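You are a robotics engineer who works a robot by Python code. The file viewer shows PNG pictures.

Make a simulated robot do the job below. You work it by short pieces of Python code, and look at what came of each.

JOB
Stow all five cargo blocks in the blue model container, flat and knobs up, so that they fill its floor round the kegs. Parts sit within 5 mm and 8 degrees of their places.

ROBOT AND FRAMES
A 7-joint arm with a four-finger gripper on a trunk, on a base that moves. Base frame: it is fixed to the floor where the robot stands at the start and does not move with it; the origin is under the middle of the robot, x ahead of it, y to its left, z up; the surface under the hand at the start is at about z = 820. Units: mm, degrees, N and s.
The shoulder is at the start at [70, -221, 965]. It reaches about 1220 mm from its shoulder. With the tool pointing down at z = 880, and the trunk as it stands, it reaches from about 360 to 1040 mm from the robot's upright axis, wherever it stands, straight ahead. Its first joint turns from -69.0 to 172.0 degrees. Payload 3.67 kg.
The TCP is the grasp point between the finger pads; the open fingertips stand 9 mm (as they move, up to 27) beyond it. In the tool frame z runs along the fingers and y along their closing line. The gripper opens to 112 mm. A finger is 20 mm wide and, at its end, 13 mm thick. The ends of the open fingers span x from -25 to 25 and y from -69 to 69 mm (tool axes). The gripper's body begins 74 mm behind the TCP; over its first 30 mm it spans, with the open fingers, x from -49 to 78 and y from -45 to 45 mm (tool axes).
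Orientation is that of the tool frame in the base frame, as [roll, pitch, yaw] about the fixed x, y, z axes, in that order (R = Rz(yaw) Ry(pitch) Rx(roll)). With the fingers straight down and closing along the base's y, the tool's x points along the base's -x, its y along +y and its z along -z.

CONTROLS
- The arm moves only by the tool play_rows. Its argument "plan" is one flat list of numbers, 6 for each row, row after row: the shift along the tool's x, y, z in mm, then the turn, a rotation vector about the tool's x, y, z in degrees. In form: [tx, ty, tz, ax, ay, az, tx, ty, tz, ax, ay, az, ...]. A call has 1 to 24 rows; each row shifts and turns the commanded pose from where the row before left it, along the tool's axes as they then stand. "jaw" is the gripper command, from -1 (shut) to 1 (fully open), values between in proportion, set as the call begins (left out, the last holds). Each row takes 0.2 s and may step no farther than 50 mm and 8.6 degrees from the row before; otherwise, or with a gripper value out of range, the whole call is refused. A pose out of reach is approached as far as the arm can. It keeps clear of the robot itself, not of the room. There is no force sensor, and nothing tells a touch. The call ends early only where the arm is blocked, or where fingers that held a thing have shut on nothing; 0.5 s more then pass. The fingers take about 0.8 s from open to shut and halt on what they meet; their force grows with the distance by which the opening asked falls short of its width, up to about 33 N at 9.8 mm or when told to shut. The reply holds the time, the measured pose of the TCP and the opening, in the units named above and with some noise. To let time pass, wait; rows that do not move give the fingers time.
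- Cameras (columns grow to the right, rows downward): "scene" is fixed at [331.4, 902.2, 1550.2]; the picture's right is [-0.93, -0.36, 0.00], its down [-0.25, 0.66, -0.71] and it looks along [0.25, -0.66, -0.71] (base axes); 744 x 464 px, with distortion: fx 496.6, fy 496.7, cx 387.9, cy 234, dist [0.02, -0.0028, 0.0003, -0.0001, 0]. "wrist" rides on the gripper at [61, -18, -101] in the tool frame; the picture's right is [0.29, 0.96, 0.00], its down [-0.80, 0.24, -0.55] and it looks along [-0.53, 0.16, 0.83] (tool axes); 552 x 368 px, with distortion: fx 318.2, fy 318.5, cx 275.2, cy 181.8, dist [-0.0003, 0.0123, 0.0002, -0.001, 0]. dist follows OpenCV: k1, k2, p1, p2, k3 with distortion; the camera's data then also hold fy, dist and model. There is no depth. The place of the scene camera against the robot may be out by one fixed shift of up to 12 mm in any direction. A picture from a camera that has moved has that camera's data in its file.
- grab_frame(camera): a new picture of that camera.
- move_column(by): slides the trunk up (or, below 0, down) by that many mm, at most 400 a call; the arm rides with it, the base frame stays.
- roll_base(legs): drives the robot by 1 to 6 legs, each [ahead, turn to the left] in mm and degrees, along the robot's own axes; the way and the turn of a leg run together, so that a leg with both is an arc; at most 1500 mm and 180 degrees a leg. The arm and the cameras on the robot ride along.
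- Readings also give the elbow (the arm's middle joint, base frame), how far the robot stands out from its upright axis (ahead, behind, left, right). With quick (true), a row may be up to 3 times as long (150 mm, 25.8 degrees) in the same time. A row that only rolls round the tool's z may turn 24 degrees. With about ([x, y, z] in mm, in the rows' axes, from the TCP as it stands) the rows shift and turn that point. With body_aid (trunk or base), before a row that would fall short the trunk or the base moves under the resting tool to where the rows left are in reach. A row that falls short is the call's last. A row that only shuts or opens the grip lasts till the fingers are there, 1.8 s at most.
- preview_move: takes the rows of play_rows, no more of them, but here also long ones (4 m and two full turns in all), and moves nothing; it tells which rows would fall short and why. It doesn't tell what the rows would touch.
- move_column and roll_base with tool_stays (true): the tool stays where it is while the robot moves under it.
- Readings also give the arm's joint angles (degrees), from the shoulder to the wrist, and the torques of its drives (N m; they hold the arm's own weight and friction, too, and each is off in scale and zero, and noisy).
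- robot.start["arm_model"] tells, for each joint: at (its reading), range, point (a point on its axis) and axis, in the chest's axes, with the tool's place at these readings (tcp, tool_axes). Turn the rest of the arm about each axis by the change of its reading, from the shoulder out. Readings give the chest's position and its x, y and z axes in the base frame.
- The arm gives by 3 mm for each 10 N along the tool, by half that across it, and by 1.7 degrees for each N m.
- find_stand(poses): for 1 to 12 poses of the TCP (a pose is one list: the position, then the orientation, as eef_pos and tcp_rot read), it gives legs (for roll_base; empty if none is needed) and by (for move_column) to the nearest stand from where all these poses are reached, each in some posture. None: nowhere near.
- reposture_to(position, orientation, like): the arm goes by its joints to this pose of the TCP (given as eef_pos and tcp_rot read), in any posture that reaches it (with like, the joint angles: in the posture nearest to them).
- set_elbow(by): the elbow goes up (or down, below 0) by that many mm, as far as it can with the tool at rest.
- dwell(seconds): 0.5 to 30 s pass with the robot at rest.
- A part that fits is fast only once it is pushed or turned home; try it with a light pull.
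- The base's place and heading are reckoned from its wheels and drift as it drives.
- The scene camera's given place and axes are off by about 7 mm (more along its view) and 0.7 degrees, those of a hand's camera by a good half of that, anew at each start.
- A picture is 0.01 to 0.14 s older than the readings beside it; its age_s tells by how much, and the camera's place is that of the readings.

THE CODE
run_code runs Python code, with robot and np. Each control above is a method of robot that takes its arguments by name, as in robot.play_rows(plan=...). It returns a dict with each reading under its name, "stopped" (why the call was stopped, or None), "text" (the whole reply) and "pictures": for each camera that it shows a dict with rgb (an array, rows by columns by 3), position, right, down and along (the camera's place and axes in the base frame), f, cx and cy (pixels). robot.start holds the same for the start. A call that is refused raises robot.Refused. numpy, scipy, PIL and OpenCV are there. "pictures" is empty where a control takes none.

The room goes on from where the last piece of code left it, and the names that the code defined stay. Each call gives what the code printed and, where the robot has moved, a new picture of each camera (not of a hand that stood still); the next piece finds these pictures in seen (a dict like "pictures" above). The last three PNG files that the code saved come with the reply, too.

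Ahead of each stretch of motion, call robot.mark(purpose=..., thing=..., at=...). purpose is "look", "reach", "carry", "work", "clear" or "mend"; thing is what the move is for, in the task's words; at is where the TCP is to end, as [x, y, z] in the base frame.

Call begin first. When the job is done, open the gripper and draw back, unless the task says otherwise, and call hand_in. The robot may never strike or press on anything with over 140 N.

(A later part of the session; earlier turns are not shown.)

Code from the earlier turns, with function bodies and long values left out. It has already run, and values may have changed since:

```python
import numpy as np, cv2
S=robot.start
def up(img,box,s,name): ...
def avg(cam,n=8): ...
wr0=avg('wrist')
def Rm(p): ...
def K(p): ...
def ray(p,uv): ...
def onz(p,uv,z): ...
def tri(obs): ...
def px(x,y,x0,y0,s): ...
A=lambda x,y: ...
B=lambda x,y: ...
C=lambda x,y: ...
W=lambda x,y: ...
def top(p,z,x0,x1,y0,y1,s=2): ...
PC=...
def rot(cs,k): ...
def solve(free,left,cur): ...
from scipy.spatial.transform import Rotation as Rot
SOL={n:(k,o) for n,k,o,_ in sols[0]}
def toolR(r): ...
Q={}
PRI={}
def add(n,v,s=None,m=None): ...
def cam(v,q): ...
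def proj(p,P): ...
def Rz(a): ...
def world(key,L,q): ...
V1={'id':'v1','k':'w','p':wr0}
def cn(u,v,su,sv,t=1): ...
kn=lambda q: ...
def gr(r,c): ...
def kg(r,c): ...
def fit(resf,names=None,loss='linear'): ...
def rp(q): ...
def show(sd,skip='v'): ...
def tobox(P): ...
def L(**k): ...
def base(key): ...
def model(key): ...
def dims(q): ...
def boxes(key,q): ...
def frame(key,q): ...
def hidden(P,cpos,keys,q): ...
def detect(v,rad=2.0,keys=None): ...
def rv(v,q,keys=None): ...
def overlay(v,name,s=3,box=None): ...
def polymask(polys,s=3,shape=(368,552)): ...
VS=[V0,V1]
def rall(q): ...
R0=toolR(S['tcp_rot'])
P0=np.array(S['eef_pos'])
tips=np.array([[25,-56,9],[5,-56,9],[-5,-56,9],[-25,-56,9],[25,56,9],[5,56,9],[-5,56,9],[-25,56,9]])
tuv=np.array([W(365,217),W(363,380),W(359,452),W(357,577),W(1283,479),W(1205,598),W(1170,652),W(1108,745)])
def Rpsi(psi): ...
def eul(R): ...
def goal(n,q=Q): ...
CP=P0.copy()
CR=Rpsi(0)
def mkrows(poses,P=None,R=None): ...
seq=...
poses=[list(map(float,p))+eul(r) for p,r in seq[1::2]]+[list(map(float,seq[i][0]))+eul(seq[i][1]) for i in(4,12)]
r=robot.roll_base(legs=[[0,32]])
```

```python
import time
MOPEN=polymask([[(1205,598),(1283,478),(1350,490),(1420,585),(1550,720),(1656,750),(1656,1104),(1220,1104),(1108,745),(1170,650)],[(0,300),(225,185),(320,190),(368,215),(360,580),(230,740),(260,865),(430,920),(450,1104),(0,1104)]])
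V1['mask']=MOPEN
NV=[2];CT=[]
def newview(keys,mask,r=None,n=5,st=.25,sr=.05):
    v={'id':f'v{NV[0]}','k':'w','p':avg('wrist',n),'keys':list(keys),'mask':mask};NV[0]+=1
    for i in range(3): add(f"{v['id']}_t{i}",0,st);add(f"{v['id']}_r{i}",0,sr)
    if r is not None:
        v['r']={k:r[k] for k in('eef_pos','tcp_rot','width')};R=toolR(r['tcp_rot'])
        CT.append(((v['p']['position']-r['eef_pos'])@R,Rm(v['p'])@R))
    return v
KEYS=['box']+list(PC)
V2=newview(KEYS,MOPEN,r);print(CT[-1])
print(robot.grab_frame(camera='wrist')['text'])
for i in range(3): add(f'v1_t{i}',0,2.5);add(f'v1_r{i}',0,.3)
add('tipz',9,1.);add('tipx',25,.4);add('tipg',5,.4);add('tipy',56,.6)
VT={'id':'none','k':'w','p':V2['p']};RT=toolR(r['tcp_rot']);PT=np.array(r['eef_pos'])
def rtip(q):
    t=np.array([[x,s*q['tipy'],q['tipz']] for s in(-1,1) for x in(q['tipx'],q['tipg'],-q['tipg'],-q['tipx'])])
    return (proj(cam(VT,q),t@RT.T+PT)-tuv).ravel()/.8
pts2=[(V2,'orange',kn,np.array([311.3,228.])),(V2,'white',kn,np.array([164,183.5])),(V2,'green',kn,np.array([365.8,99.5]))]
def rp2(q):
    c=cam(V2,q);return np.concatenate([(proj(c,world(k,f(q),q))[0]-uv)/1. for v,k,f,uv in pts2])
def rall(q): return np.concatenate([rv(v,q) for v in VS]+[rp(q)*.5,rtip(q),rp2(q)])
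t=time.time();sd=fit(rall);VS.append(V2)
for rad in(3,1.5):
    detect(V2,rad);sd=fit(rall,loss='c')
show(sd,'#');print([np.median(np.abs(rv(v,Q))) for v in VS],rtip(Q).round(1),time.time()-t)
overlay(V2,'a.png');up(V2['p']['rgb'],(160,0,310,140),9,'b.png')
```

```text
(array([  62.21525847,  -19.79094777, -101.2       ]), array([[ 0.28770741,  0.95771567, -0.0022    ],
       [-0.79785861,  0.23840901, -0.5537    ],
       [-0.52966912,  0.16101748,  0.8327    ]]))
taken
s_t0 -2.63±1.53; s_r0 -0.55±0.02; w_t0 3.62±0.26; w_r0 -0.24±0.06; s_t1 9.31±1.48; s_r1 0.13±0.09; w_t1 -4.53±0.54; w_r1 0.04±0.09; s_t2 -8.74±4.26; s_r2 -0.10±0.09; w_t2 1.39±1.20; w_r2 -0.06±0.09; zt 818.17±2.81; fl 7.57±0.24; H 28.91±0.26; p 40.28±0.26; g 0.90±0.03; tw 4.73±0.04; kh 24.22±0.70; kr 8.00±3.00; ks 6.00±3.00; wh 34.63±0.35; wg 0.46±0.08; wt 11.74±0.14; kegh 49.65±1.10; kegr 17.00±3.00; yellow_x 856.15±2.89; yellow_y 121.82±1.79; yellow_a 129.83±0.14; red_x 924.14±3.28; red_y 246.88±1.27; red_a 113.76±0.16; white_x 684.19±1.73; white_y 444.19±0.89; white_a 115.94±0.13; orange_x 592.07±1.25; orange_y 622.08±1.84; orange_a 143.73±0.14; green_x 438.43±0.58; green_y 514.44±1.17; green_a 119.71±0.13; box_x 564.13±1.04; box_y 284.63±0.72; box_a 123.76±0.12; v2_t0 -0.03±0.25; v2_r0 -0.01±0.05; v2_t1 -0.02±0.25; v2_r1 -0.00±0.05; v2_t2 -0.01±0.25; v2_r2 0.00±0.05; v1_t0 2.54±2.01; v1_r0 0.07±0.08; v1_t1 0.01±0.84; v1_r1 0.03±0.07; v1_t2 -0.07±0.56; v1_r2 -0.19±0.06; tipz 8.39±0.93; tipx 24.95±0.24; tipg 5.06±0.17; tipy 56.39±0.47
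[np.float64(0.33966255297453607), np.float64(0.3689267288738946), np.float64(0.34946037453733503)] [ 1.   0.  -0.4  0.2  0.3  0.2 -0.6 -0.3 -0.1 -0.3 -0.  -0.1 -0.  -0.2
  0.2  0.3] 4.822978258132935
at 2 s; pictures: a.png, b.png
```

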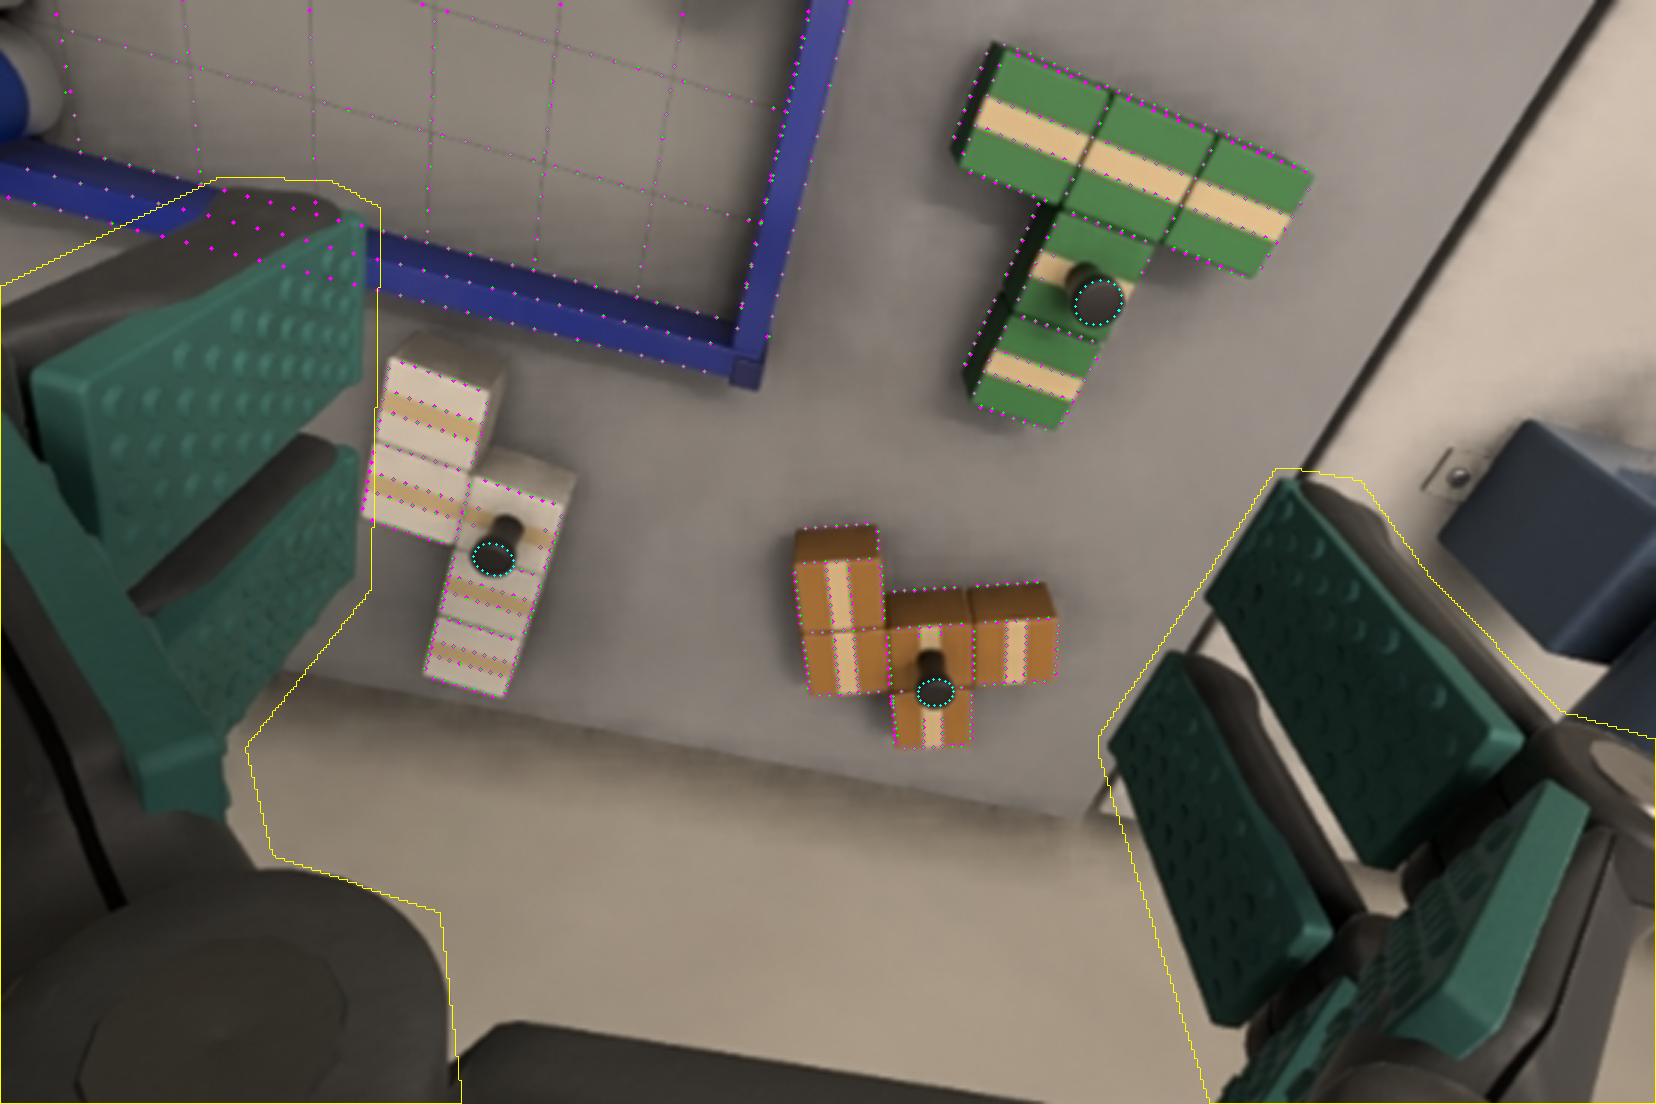

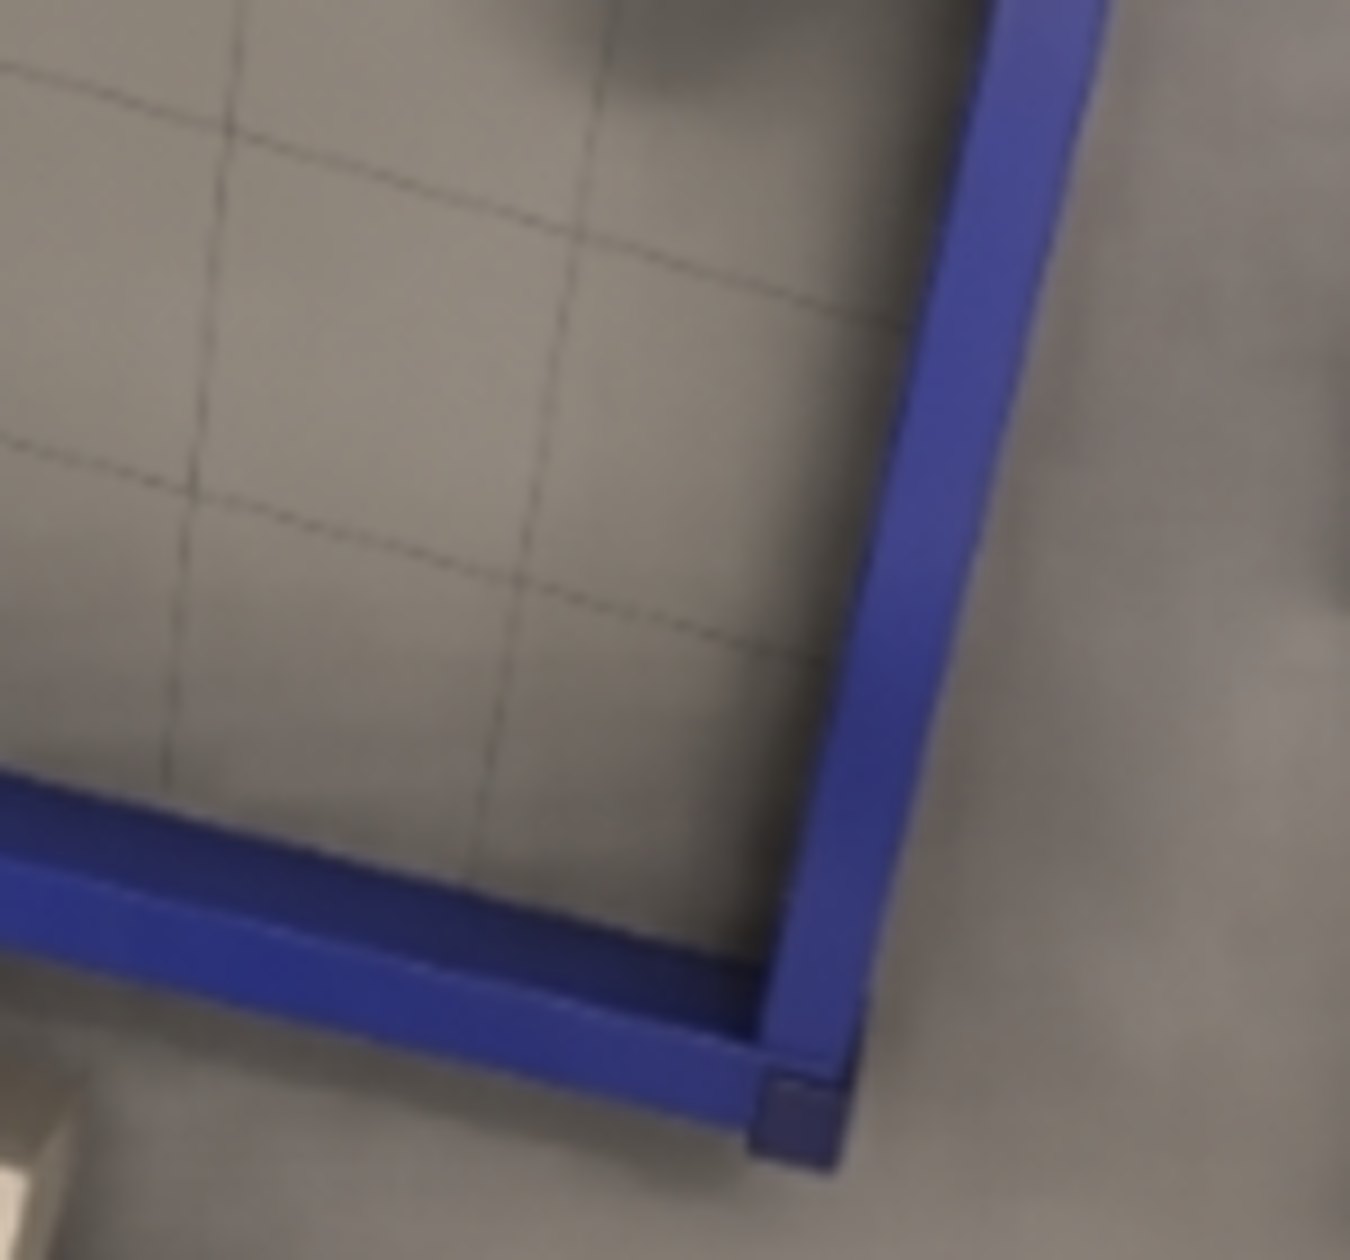

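```python
for i in range(3):
    g=robot.grab_frame(camera='wrist');p=g['pictures']['wrist'];print(list(g.keys()),p['position'],p['right'],p['along'])
print(r.keys(),{c:(p['position'],p['right'],p['along']) for c,p in r['pictures'].items()})
print(seen['wrist']['position'] if 'wrist' in seen else seen.keys())
print([a for a in dir(robot) if not a.startswith('_')])
```

```text
['stopped', 'text', 'taken', 'pictures'] [ 439.8  365.2 1198.1] [-0.7538  0.6571  0.0022] [ 0.3624  0.4185 -0.8327]
['stopped', 'text', 'taken', 'pictures'] [ 439.8  365.2 1198.1] [-0.7538  0.6571  0.0022] [ 0.3624  0.4185 -0.8327]
['stopped', 'text', 'taken', 'pictures'] [ 439.8  365.2 1198.1] [-0.7538  0.6571  0.0022] [ 0.3624  0.4185 -0.8327]
dict_keys(['stopped', 'text', 't', 'eef_pos', 'tcp_rot', 'width', 'joint angles', 'joint torques', 'elbow', 'trunk travel left (down, up)', 'robot x, y, heading', 'stands out', 'chest position', 'chest axes', 'pictures']) {}
[ 439.8  365.2 1198.1]
['Refused', 'start']
at 2 s; pictures: none, as the robot has not moved
```

```python
from scipy.spatial.transform import Slerp
TC=np.array([61,-18.3,-101.]);U,_,Vt=np.linalg.svd((Rm(wr0)@R0+CT[0][1])/2);RC=U@Vt
def toolof(p):
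    U,_,Vt=np.linalg.svd(Rm(p).T@RC);R=U@Vt;return p['position']-R@TC,R
def psiof(R): return np.degrees(np.arctan2(-R[1,0],-R[0,0]))
CP,CR=toolof(V2['p']);print(CP,eul(CR));CR=Rpsi(psiof(CR))
def jaw(w): return float(np.clip(w/56-1,-1,1))
def path(pts,R1,vmax=45,amax=14,rot=(0,1),rnd=40,wmax=8.):
    # polyline with rounded corners, eased at both ends
    P=[CP]+[np.array(p,float) for p in pts];d=[P[0]]
    for a,b,c in zip(P,P[1:],P[2:]):
        la,lc=np.linalg.norm(a-b),np.linalg.norm(c-b);p0=b+(a-b)*min(.5,rnd/la);p2=b+(c-b)*min(.5,rnd/lc)
        d+=[(1-t)**2*p0+2*t*(1-t)*b+t*t*p2 for t in np.linspace(0,1,15)]
    d=np.array(d+[P[-1]]);s=np.r_[0,np.cumsum(np.linalg.norm(np.diff(d,axis=0),axis=1)+1e-9)]
    u=np.linspace(0,1,600);X=np.stack([np.interp(u*s[-1],s,d[:,i]) for i in range(3)],1)
    w=np.clip((u-rot[0])/(rot[1]-rot[0]),0,1);w=.5*w+.5*w*w*(3-2*w);rv_=Rot.from_matrix(CR.T@R1).as_rotvec()
    c=np.r_[0,np.cumsum(np.maximum(s[-1]/599,np.diff(w)*np.degrees(np.linalg.norm(rv_))*vmax/wmax))]
    for n in range(1,99):
        st=np.minimum(vmax,amax*np.minimum(np.arange(n)+1,n-np.arange(n)))
        if st.sum()>=c[-1]:break
    uu=np.interp(np.cumsum(st)/st.sum()*c[-1],c,u)
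    return [(np.array([np.interp(x,u,X[:,i]) for i in range(3)]),CR@Rot.from_rotvec(rv_*np.interp(x,u,w)).as_matrix()) for x in uu]
def play(poses,w=None):
    global CP,CR,last
    for i in range(0,len(poses),24):
        ch=poses[i:i+24];kw={} if w is None else {'jaw':jaw(w)}
        last=robot.play_rows(plan=mkrows(ch),**kw);CP,CR=np.array(ch[-1][0],float),ch[-1][1]
        if last['stopped']: print('STOPPED',last['text']);raise RuntimeError('stopped')
    print(len(poses),'rows; cmd',CP.round(1),round(psiof(CR),2),'read',last['eef_pos'],last['tcp_rot'],'w',last['width'],'j',last['joint angles'],'tq',last['joint torques'])
    if 'wrist' in last['pictures']:
        a,b=toolof(last['pictures']['wrist']);print(' by camera',a.round(1),np.round(eul(b),2))
    return last
k=world('orange',[0,0,0],Q)[0]
robot.mark(purpose='reach',thing='orange cargo block',at=[round(k[0]),round(k[1]),882])
r=play(path([[k[0]-10,k[1]-18,985],[k[0],k[1],935]],Rpsi(45)),w=40)
```

```text
[ 481.60020758  413.2521401  1097.10185904] [179.92831478607852, -0.019839345116299926, -147.83692871142142]
9 rows; cmd [592.1 622.1 935. ] 45.0 read [589.9, 625.3, 936.0] [-179.9, -0.1, -134.8] w 40.1 j [131.7, -14.9, 33.7, 60.8, -16.7, -71.9, 25.6] tq [47.71, 15.23, 7.07, -18.04, -0.28, -0.27, 0.02]
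at 4 s; pictures: scene, wrist
```

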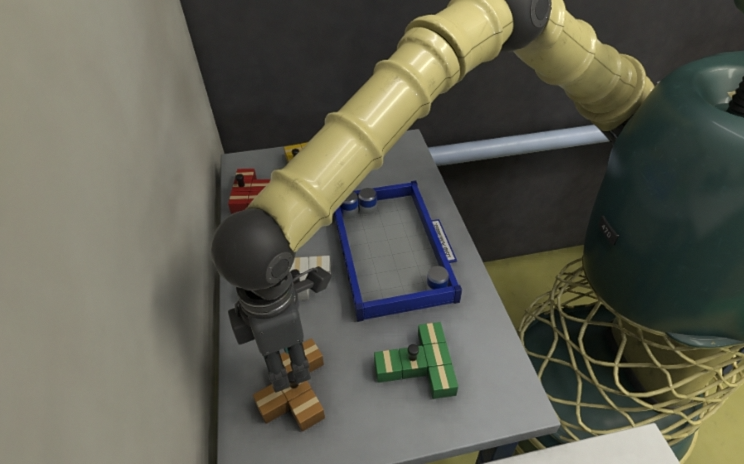

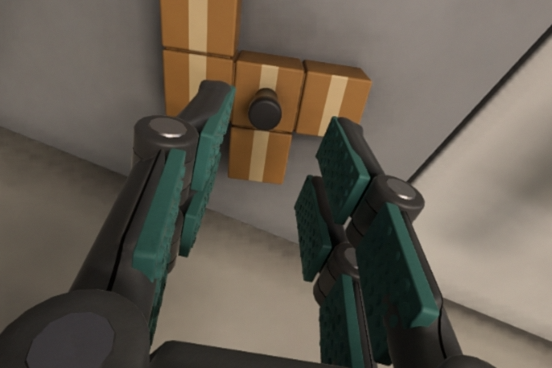

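```python
M40=polymask([[(200,81),(222,79),(236,87),(222,160),(190,255),(178,258),(160,340),(0,367),(0,330),(70,290),(132,170),(133,120),(150,113),(180,113),(197,92)],[(333,116),(362,125),(388,175),(410,180),(427,200),(425,225),(465,367),(318,367),(315,290),(302,280),(294,207),(308,175),(320,175),(315,155)]],1)
for i in range(3): PRI[f'v2_t{i}']=(0,.6);PRI[f'v2_r{i}']=(0,.1)
V3=newview(KEYS,M40,r,st=.6,sr=.1);a,b=toolof(V3['p']);print(a,eul(b),r['pictures'].keys());print(r['text'])
VT={'id':'none','k':'w','p':dict(V2['p'],position=TC,right=RC[0],down=RC[1],along=RC[2])};RT=np.eye(3);PT=np.zeros(3)
overlay(V3,'a.png');up(V3['p']['rgb'],(150,40,390,230),7,'b.png')
```

```text
[590.88993617 624.31090934 934.67969663] [-179.81535260374133, 0.12951614123205915, -134.80051976897252] dict_keys([])
t: 4.5
eef_pos: [589.9, 625.3, 936.0]
tcp_rot: [-179.9, -0.1, -134.8]
width: 40.1
joint angles: [131.7, -14.9, 33.7, 60.8, -16.7, -71.9, 25.6]
joint torques: [47.71, 15.23, 7.07, -18.04, -0.28, -0.27, 0.02]
elbow: [425.8, 188.3, 1273.6]
joints allow a turn about the tool's z of: [20.0, -220.0]
trunk travel left (down, up): [-413.0, 427.0]
robot x, y, heading: [-3.4, -1.8, 32.3]
stands out: [896.0, 280.0, 300.0, 304.0]
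chest position: [0.5, 0.1, 964.9]
chest axes: [[0.8468, 0.532, -0.0004], [-0.532, 0.8468, 0.0002], [0.0004, 0.0001, 1.0]]
at 4 s; pictures: a.png, b.png
```

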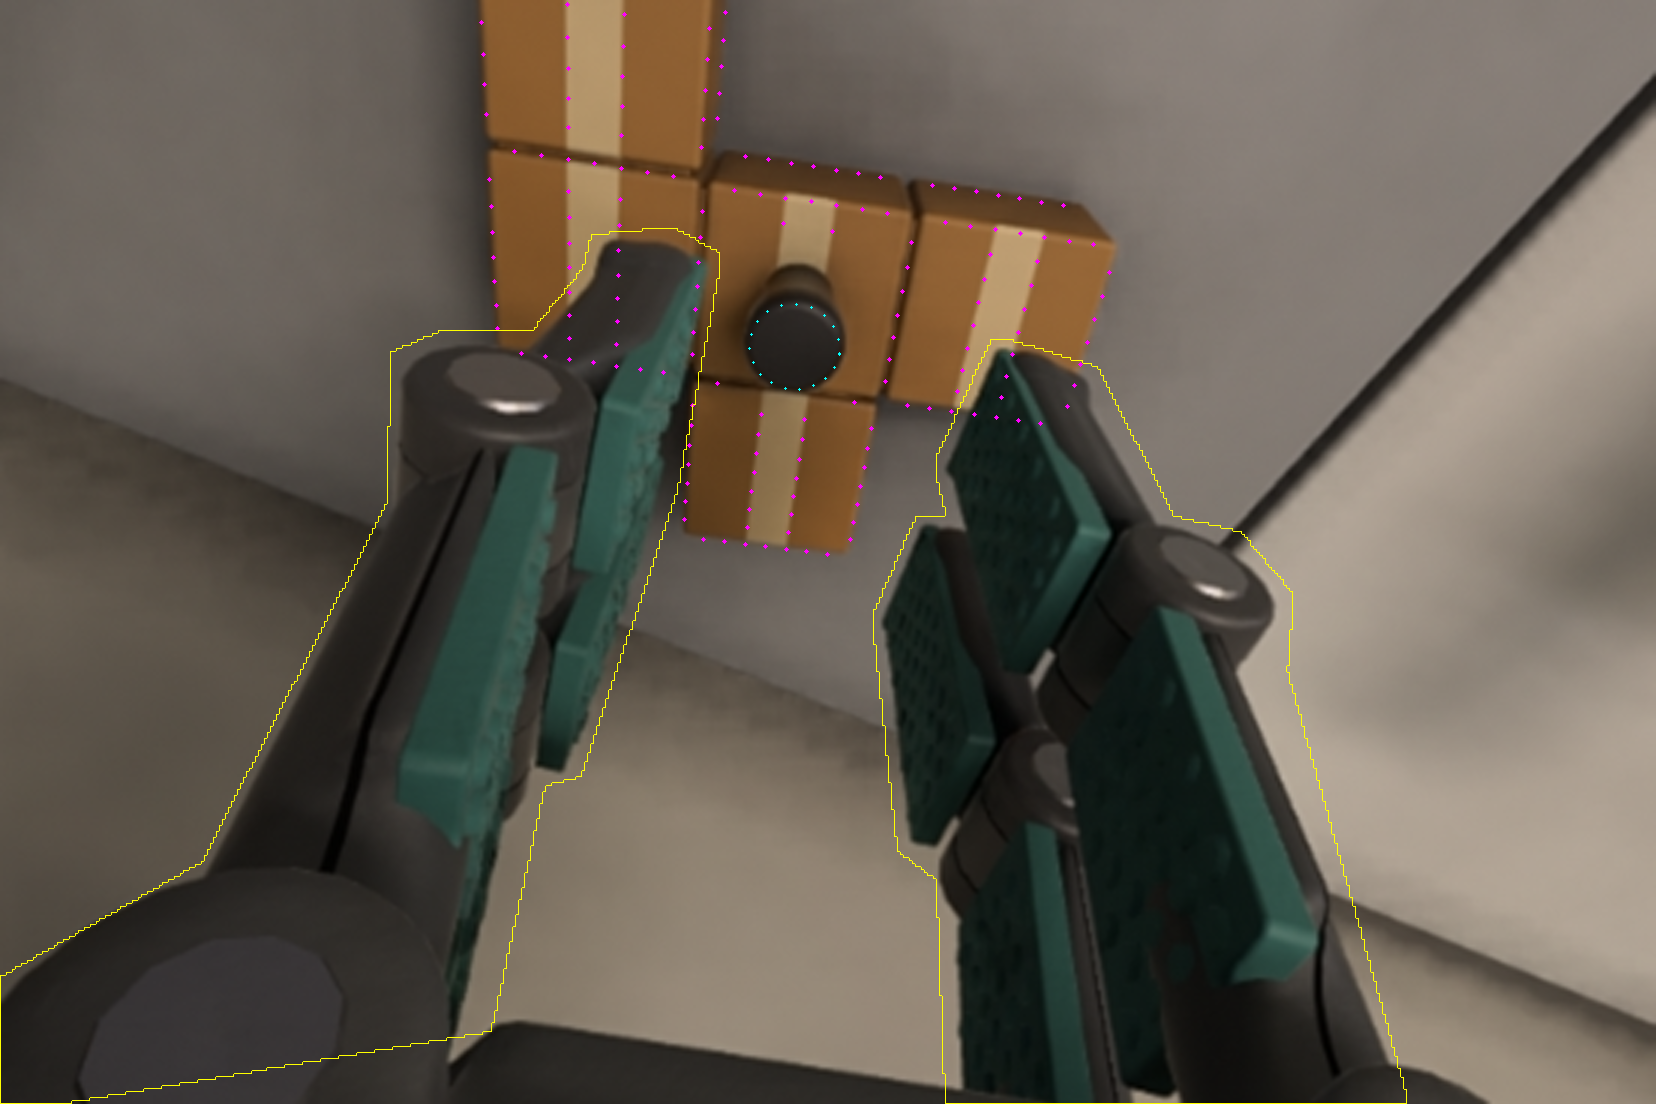

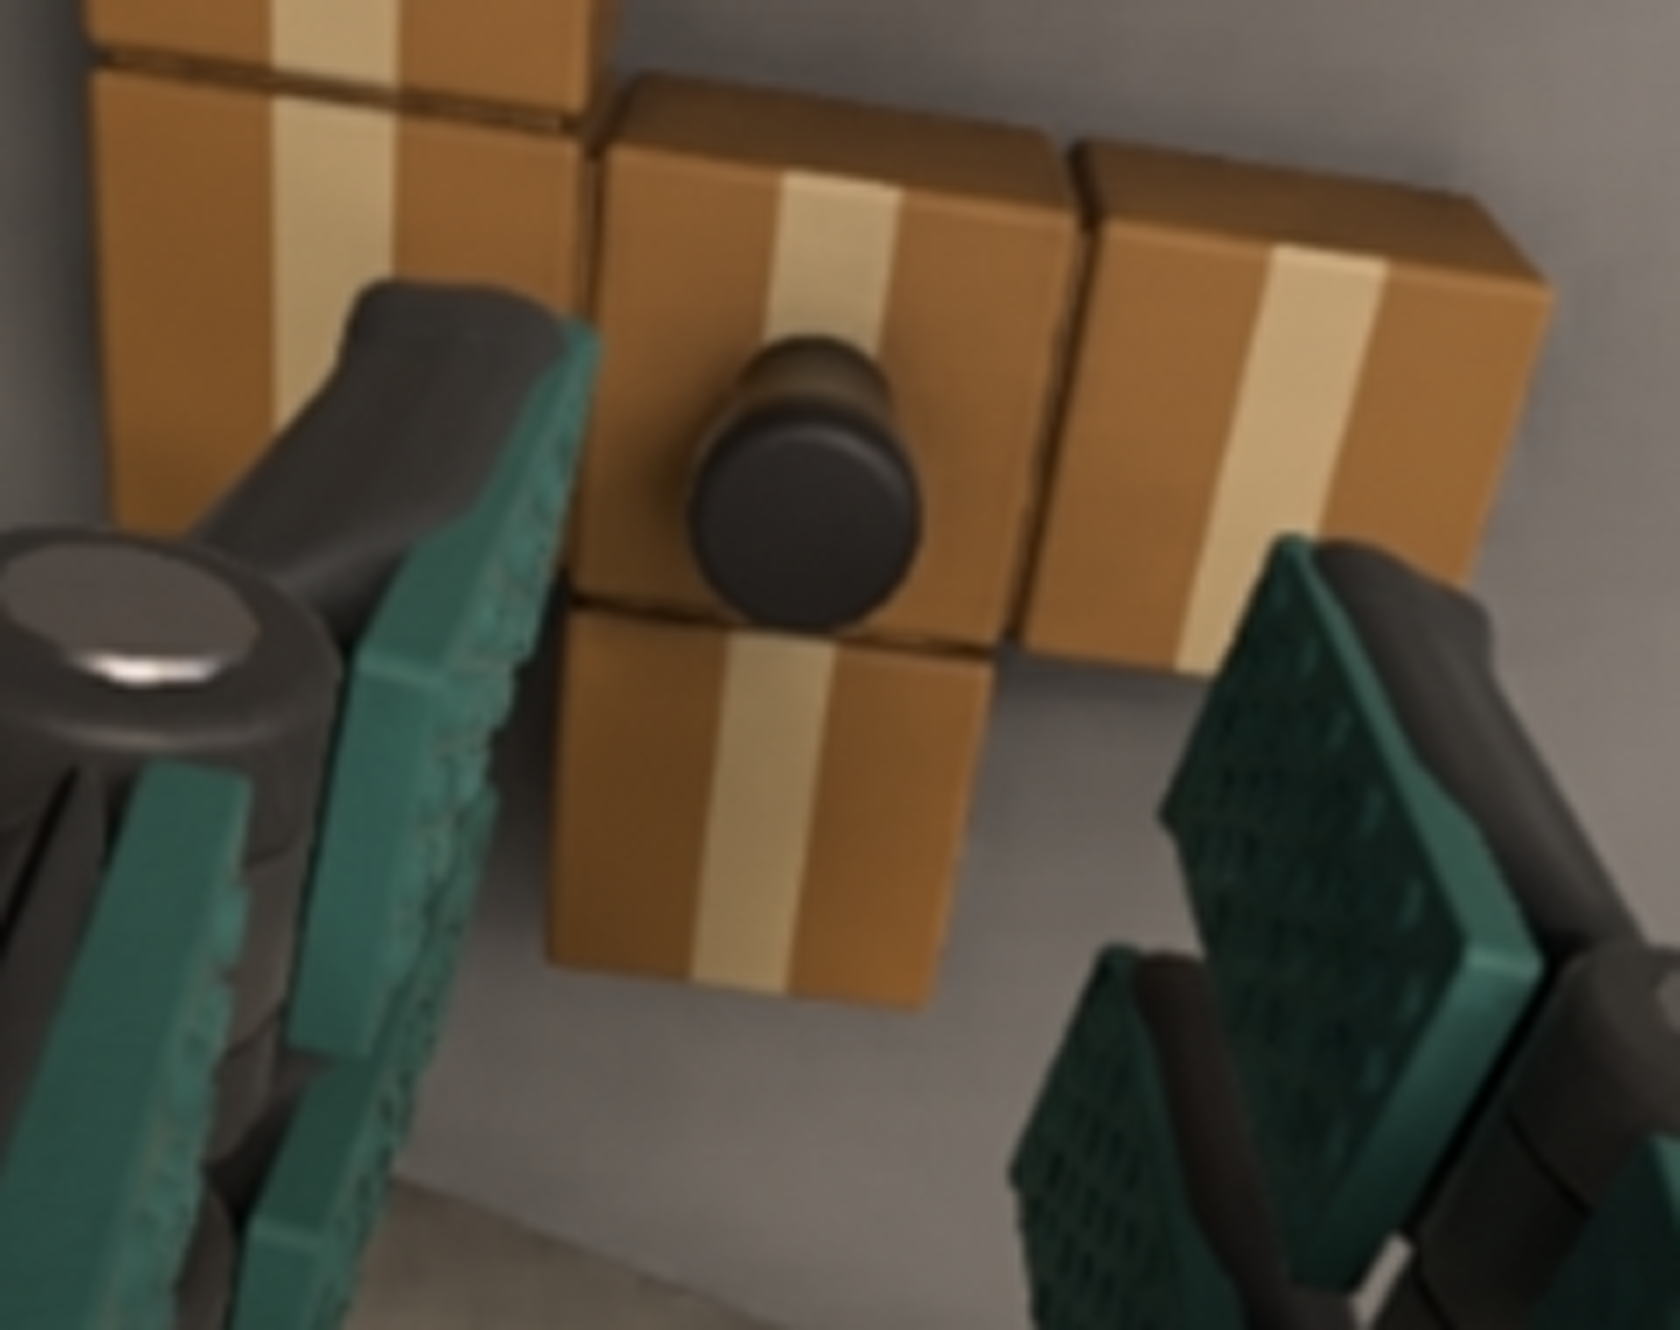

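```python
D_=lambda x,y:px(x,y,150,40,7)
tuv40=np.array([D_(598,328),D_(1285,538),D_(1162,815),D_(1108,948),D_(1010,1175)])
add('tipz40',26,2);add('tipy40',20,.6)
def rtip2(q):
    t=np.array([[q['tipx'],-q['tipy40'],q['tipz40']]]+[[x,q['tipy40'],q['tipz40']] for x in(q['tipx'],q['tipg'],-q['tipg'],-q['tipx'])])
    return (proj(cam(VT,q),t)-tuv40).ravel()/.8
def rall(q): return np.concatenate([rv(v,q) for v in VS]+[rp(q)*.5,rtip(q),rtip2(q)])
_detect=detect
def detect(v,rad=2.,keys=None):
    _detect(v,rad,keys);c=cam(v,Q)
    for k,o in v['obs'].items():
        d=np.linalg.norm(world(k,o['M']@dims(Q),Q)-c['position'],axis=1);keep=~((o['kd']=='seam')&(d<270))
        for kk in o:o[kk]=o[kk][keep]
VS.append(V3)
for rad in(3,1.5):
    detect(V3,rad);sd=fit(rall,loss='c')
show(sd,'#');print([np.median(np.abs(rv(v,Q))) for v in VS],rtip2(Q).round(1))
def truetool(v):
    c=cam(v,Q);t=cam(VT,Q);R=Rm(c).T@Rm(t);return c['position']-R@t['position'],R
a,b=truetool(V3);print('tool',a,eul(b));kt=world('orange',kn(Q),Q)[0];print('knob top',kt,'in tool',(kt-a)@b)
c=cam(V3,Q);e=onz(c,[D_(690,515),D_(922,515)],kt[2]-2);print('head dia',np.linalg.norm(e[0]-e[1]),e.mean(0))
e=onz(c,[D_(736,405),D_(893,415)],kt[2]-24);print('stem dia',np.linalg.norm(e[0]-e[1]))
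```

```text
s_t0 -2.22±1.22; s_r0 -0.55±0.02; w_t0 2.93±0.29; w_r0 -0.21±0.09; s_t1 8.06±1.12; s_r1 0.18±0.09; w_t1 -5.66±0.51; w_r1 -0.04±0.11; s_t2 -6.11±1.96; s_r2 -0.05±0.08; w_t2 0.77±1.15; w_r2 0.00±0.08; zt 818.63±1.50; fl 7.59±0.23; H 28.88±0.19; p 40.20±0.11; g 0.92±0.03; tw 4.72±0.02; kh 24.72±0.73; kr 8.00±3.00; ks 6.00±3.00; wh 34.60±0.29; wg 0.45±0.08; wt 11.71±0.12; kegh 49.59±1.06; kegr 17.00±3.00; yellow_x 854.82±1.44; yellow_y 120.00±1.26; yellow_a 129.77±0.14; red_x 922.81±1.48; red_y 244.75±1.13; red_a 113.70±0.16; white_x 683.55±0.82; white_y 441.96±0.70; white_a 115.88±0.13; orange_x 591.81±0.68; orange_y 619.60±0.81; orange_a 143.69±0.12; green_x 438.35±0.59; green_y 512.36±0.67; green_a 119.64±0.12; box_x 563.53±0.77; box_y 282.84±0.77; box_a 123.69±0.11; v2_t0 -0.23±0.49; v2_r0 -0.03±0.08; v2_t1 -0.25±0.47; v2_r1 0.03±0.08; v2_t2 -0.01±0.54; v2_r2 -0.00±0.08; v1_t0 2.13±1.20; v1_r0 0.05±0.10; v1_t1 0.08±0.92; v1_r1 0.07±0.09; v1_t2 0.08±0.69; v1_r2 -0.19±0.08; tipz 8.38±0.84; tipx 24.89±0.22; tipg 5.08±0.15; tipy 56.19±0.44; v3_t0 0.06±0.50; v3_r0 -0.01±0.09; v3_t1 0.18±0.48; v3_r1 -0.05±0.09; v3_t2 -0.05±0.56; v3_r2 0.03±0.08; tipz40 25.92±0.93; tipy40 20.38±0.23
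[np.float64(0.33626282149182274), np.float64(0.36635426926019415), np.float64(0.34780710278601756), np.float64(0.2648138226057191)] [ 0.8  0.8 -0.1 -0.9  0.3  0.4  0.1 -0.2  0.4 -0.1]
tool [590.98342065 624.40483224 934.83361041] [-179.79405439828392, 0.1422044527936408, -134.85007246731593]
knob top [591.80854643 619.60334182 872.22880088] in tool [ 2.977488   -3.74621954 62.61148237]
head dia 17.73088743260963 [591.79918992 619.87564109 870.22880088]
stem dia 13.276183017421491
at 4 s; pictures: none, as the robot has not moved
```

```python
def sync(v,gain=.5,pg=1.):
    global CP,CR
    a,b=truetool(v);CP=CP+pg*(a-CP);CR=CR@Rot.from_rotvec(gain*Rot.from_matrix(CR.T@b).as_rotvec()).as_matrix()
sync(V3,.6)
GZ=32.
k=world('orange',[0,0,Q['H']+GZ],Q)[0]
robot.mark(purpose='reach',thing='orange cargo block',at=k.round().tolist())
r=play(path([k+[0,0,28],k],Rpsi(45),amax=7,rnd=15))
V4=newview(KEYS,M40,r,st=.6,sr=.1);VS.append(V4)
for rad in(5,2):
    detect(V4,rad);sd=fit(rall,loss='c')
a,b=truetool(V4);kt=world('orange',kn(Q),Q)[0];e=(kt-a)@b;print('tool',a,eul(b),'knob in tool',e)
overlay(V4,'a.png')
if np.hypot(*e[:2])<1.3 and 5<e[2]<10:
    r=play([(CP,CR)],w=0)
```

```text
5 rows; cmd [591.8 619.6 879.5] 45.0 read [592.7, 621.6, 879.2] [-179.8, 0.0, -134.9] w 40.1 j [129.9, -15.1, 32.2, 64.4, -17.1, -66.6, 26.0] tq [49.55, 14.18, 6.59, -16.52, -0.35, -0.02, -0.01]
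tool [592.60563606 618.58476047 879.63484717] [-179.8507207077378, -0.0971479701760421, -134.89572106221658] knob in tool [0.32409066 1.39732637 6.10649899]
at 6 s; pictures: scene, wrist, a.png
```

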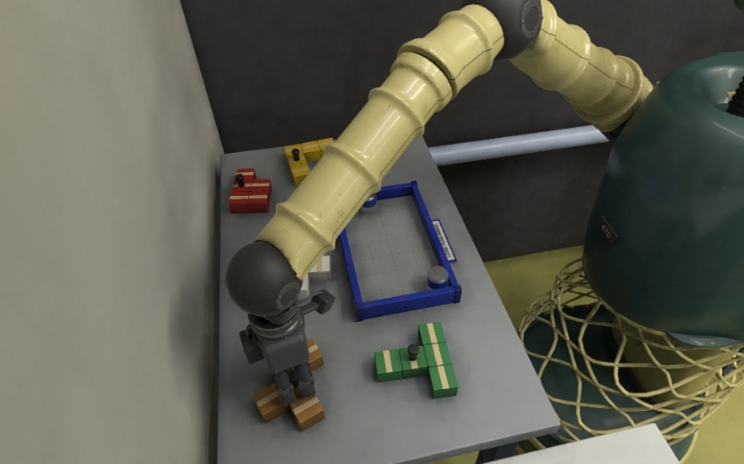

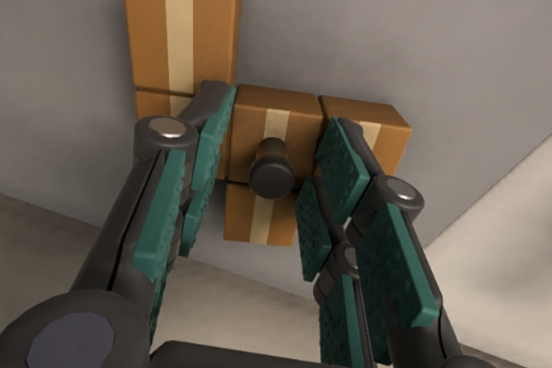

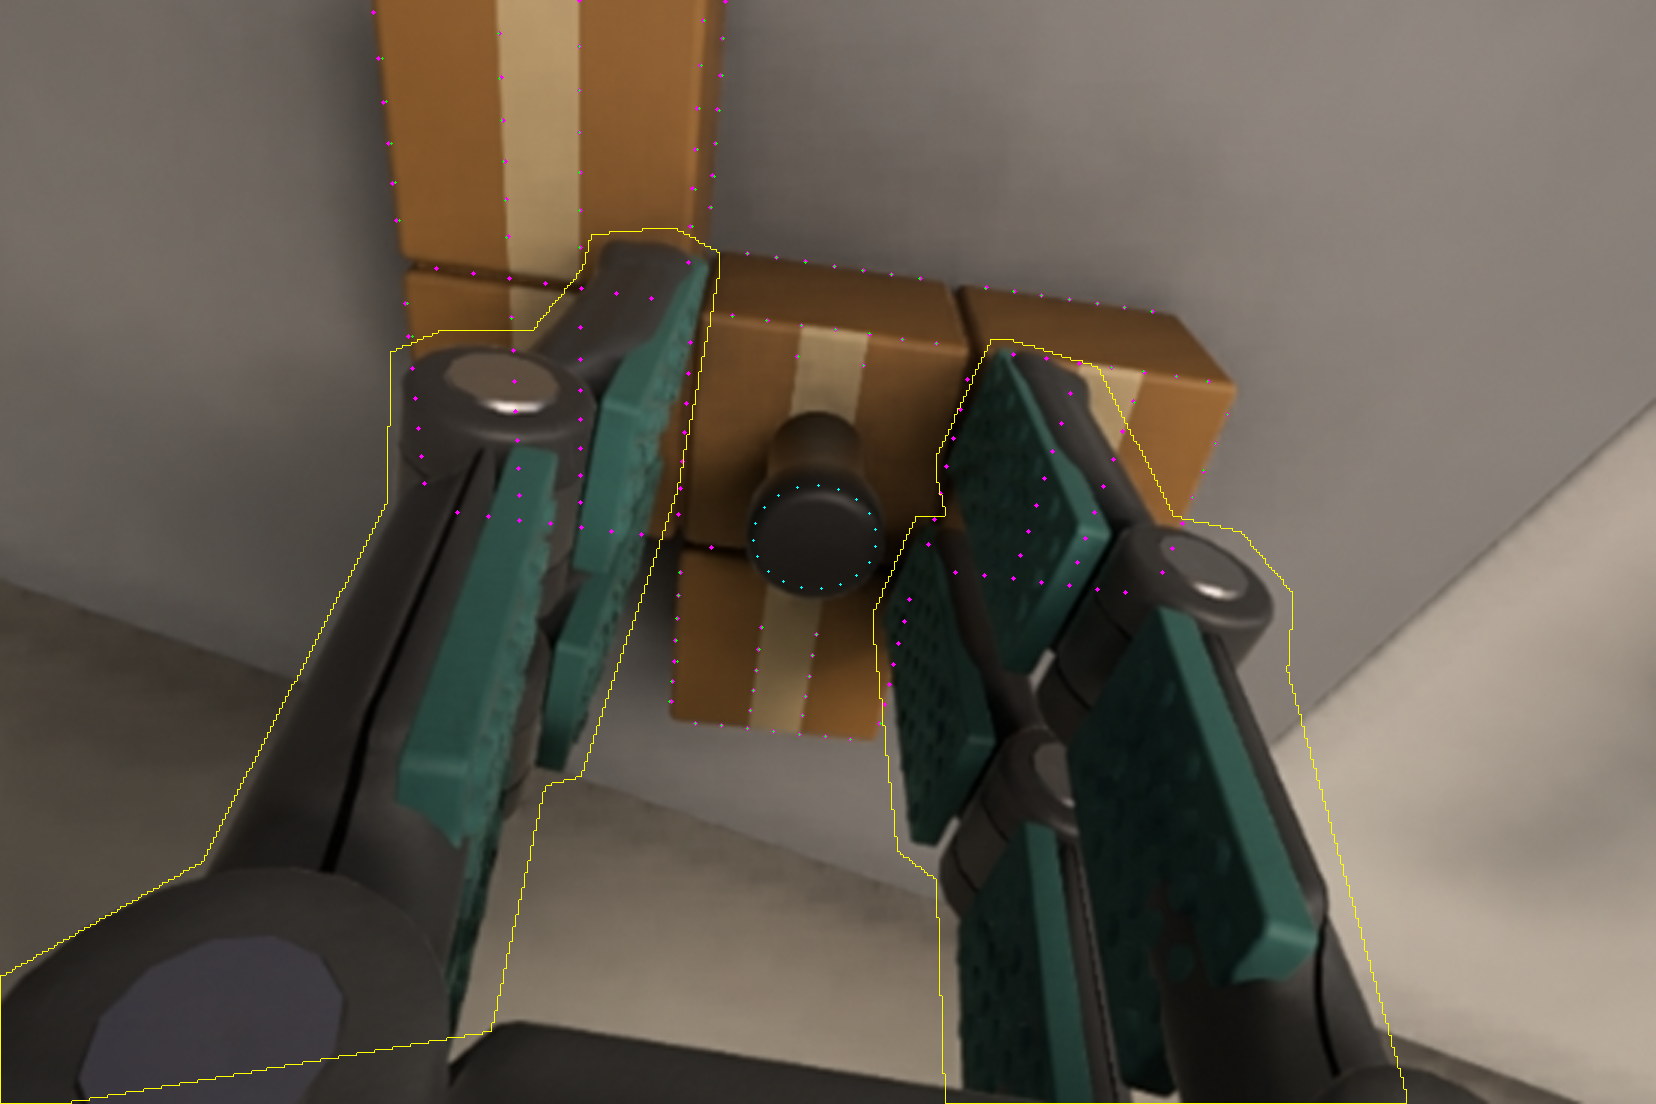

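```python
show(sd)
r=play([(CP,CR)],w=0)
V5=newview(KEYS,None,r,st=.6,sr=.1);overlay(V5,'a.png')
```

```text
s_t0 -1.98±1.10; s_r0 -0.55±0.02; w_t0 3.01±0.28; w_r0 -0.20±0.08; s_t1 7.58±1.08; s_r1 0.17±0.08; w_t1 -5.64±0.51; w_r1 -0.07±0.10; s_t2 -4.89±1.69; s_r2 -0.06±0.08; w_t2 0.69±1.15; w_r2 -0.01±0.08; zt 820.06±1.34; fl 7.58±0.22; H 28.81±0.18; p 40.09±0.09; g 0.92±0.03; tw 4.71±0.02; kh 24.65±0.73; kr 8.00±3.00; ks 6.00±3.00; wh 34.51±0.27; wg 0.45±0.08; wt 11.68±0.12; kegh 49.46±1.05; kegr 17.00±3.00; yellow_x 853.83±1.27; yellow_y 121.20±1.14; yellow_a 129.78±0.13; red_x 921.60±1.26; red_y 245.62±1.04; red_a 113.72±0.15; white_x 682.94±0.69; white_y 442.20±0.64; white_a 115.89±0.12; orange_x 591.39±0.54; orange_y 619.32±0.67; orange_a 143.72±0.11; green_x 438.39±0.52; green_y 512.30±0.61; green_a 119.66±0.12; box_x 563.30±0.72; box_y 283.48±0.72; box_a 123.71±0.11; tipz 8.39±0.84; tipx 24.90±0.22; tipg 5.08±0.15; tipy 56.22±0.44; tipz40 25.95±0.93; tipy40 20.40±0.23
1 rows; cmd [591.8 619.6 879.5] 45.0 read [593.1, 618.0, 878.5] [-179.9, 0.0, -134.9] w 13.7 j [129.9, -14.9, 32.2, 64.6, -17.1, -66.5, 26.0] tq [48.98, 14.37, 6.84, -16.32, -0.14, -0.07, 0.01]
at 7 s; pictures: scene, wrist, a.png
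```

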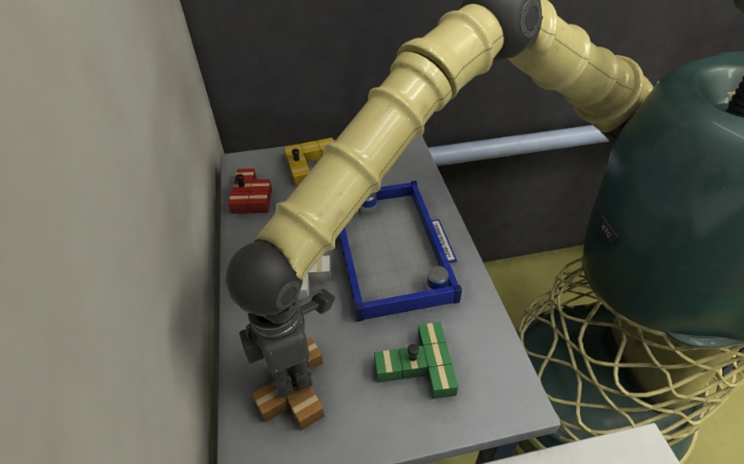

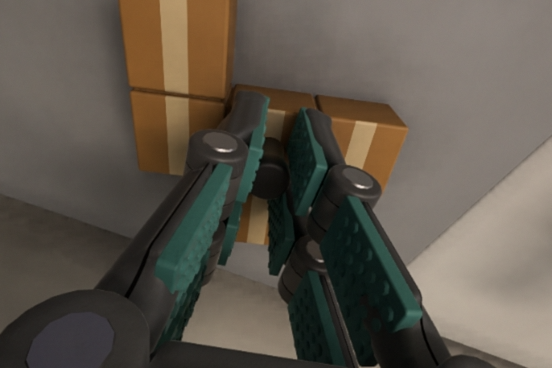

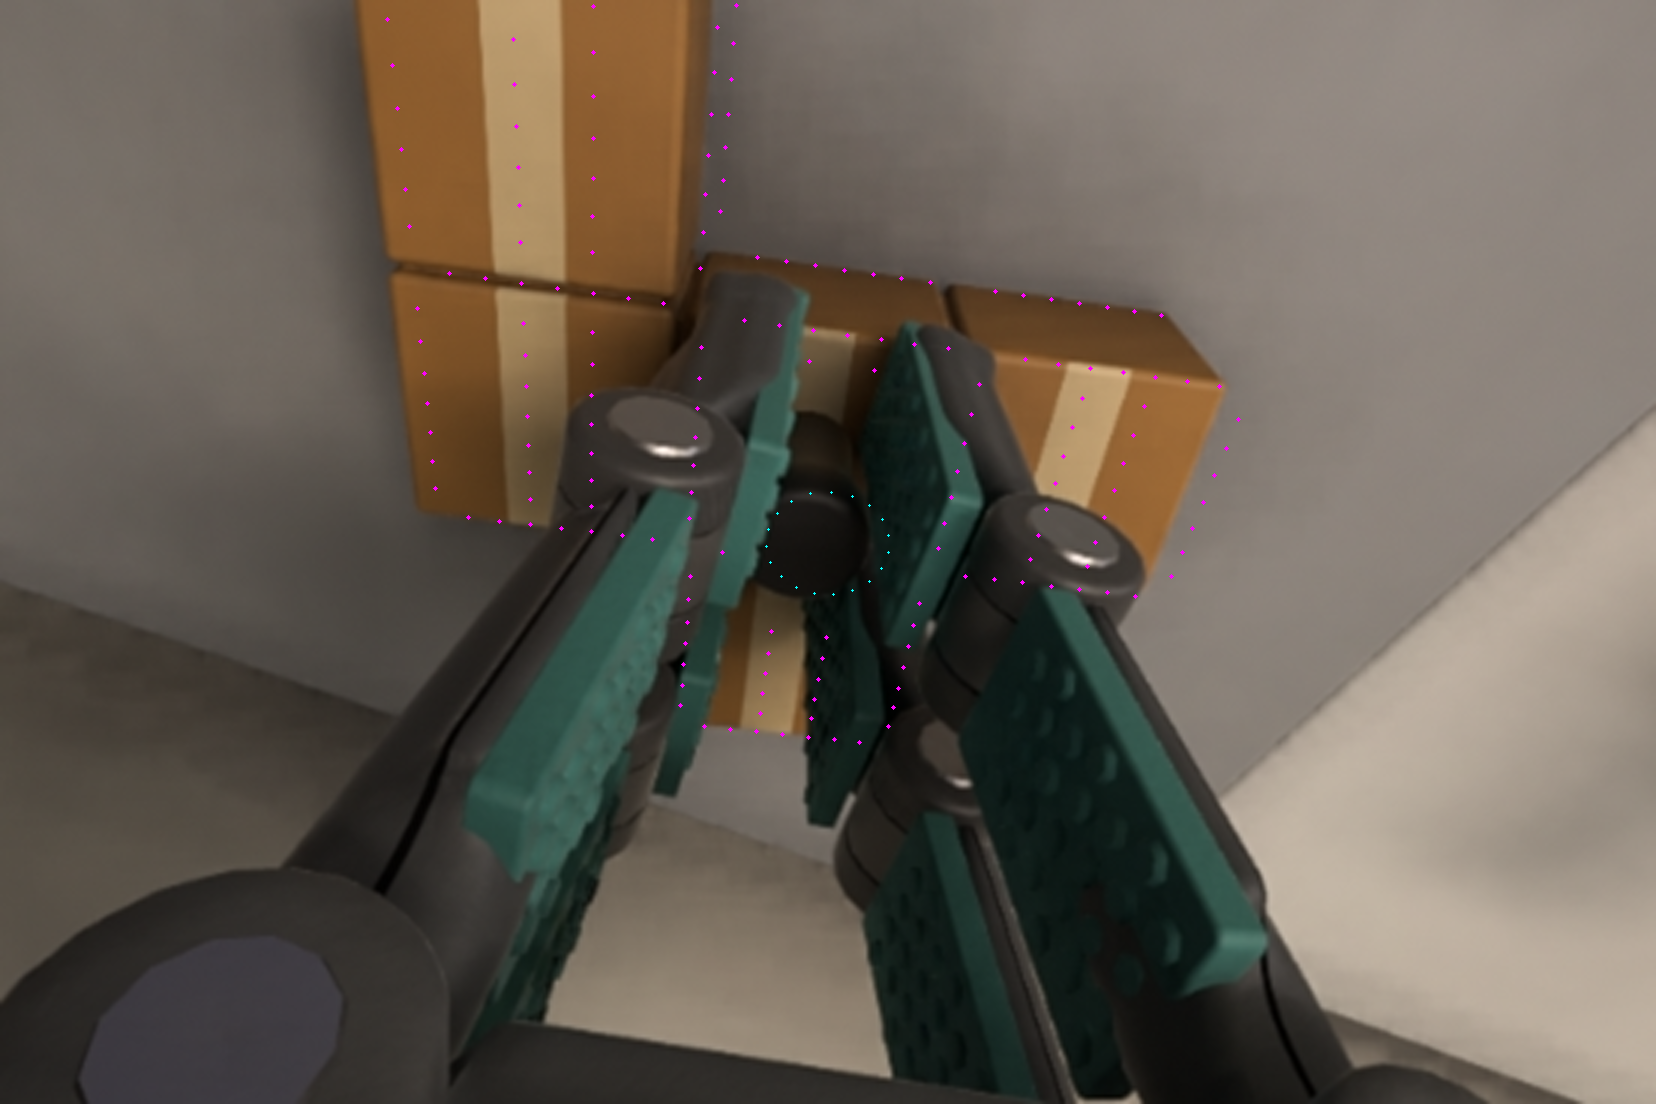

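```python
MSH=polymask([[(705,275),(770,270),(812,295),(800,400),(865,410),(900,320),(960,330),(995,355),(1000,410),(1040,490),(1120,520),(1148,580),(1135,630),(1270,900),(1310,1104),(0,1104),(0,1000),(280,860),(550,520),(565,410),(650,380),(695,335)]])
sync(V4,.4)
g,ga=goal('orange');ps=psiof(CR)+ga-Q['orange_a'];g=g+[0,0,Q['H']+31]
robot.mark(purpose='carry',thing='orange cargo block',at=g.round().tolist())
r=play(path([[CP[0],CP[1],975],[g[0],g[1],975],[g[0],g[1],935]],Rpsi(ps),vmax=42,amax=10,rot=(.15,.88),rnd=45))
V6=newview(['box','yellow','red','white','green'],MSH,r,st=.6,sr=.1);overlay(V6,'a.png')
```

```text
16 rows; cmd [580.  294.6 935. ] 115.03 read [581.7, 294.1, 934.5] [179.8, 0.2, -65.2] w 13.9 j [147.0, 21.1, 40.3, 110.5, -41.4, -61.2, -30.9] tq [37.83, -2.37, 14.13, -14.45, -0.11, -0.17, -0.02]
at 10 s; pictures: scene, wrist, a.png
```

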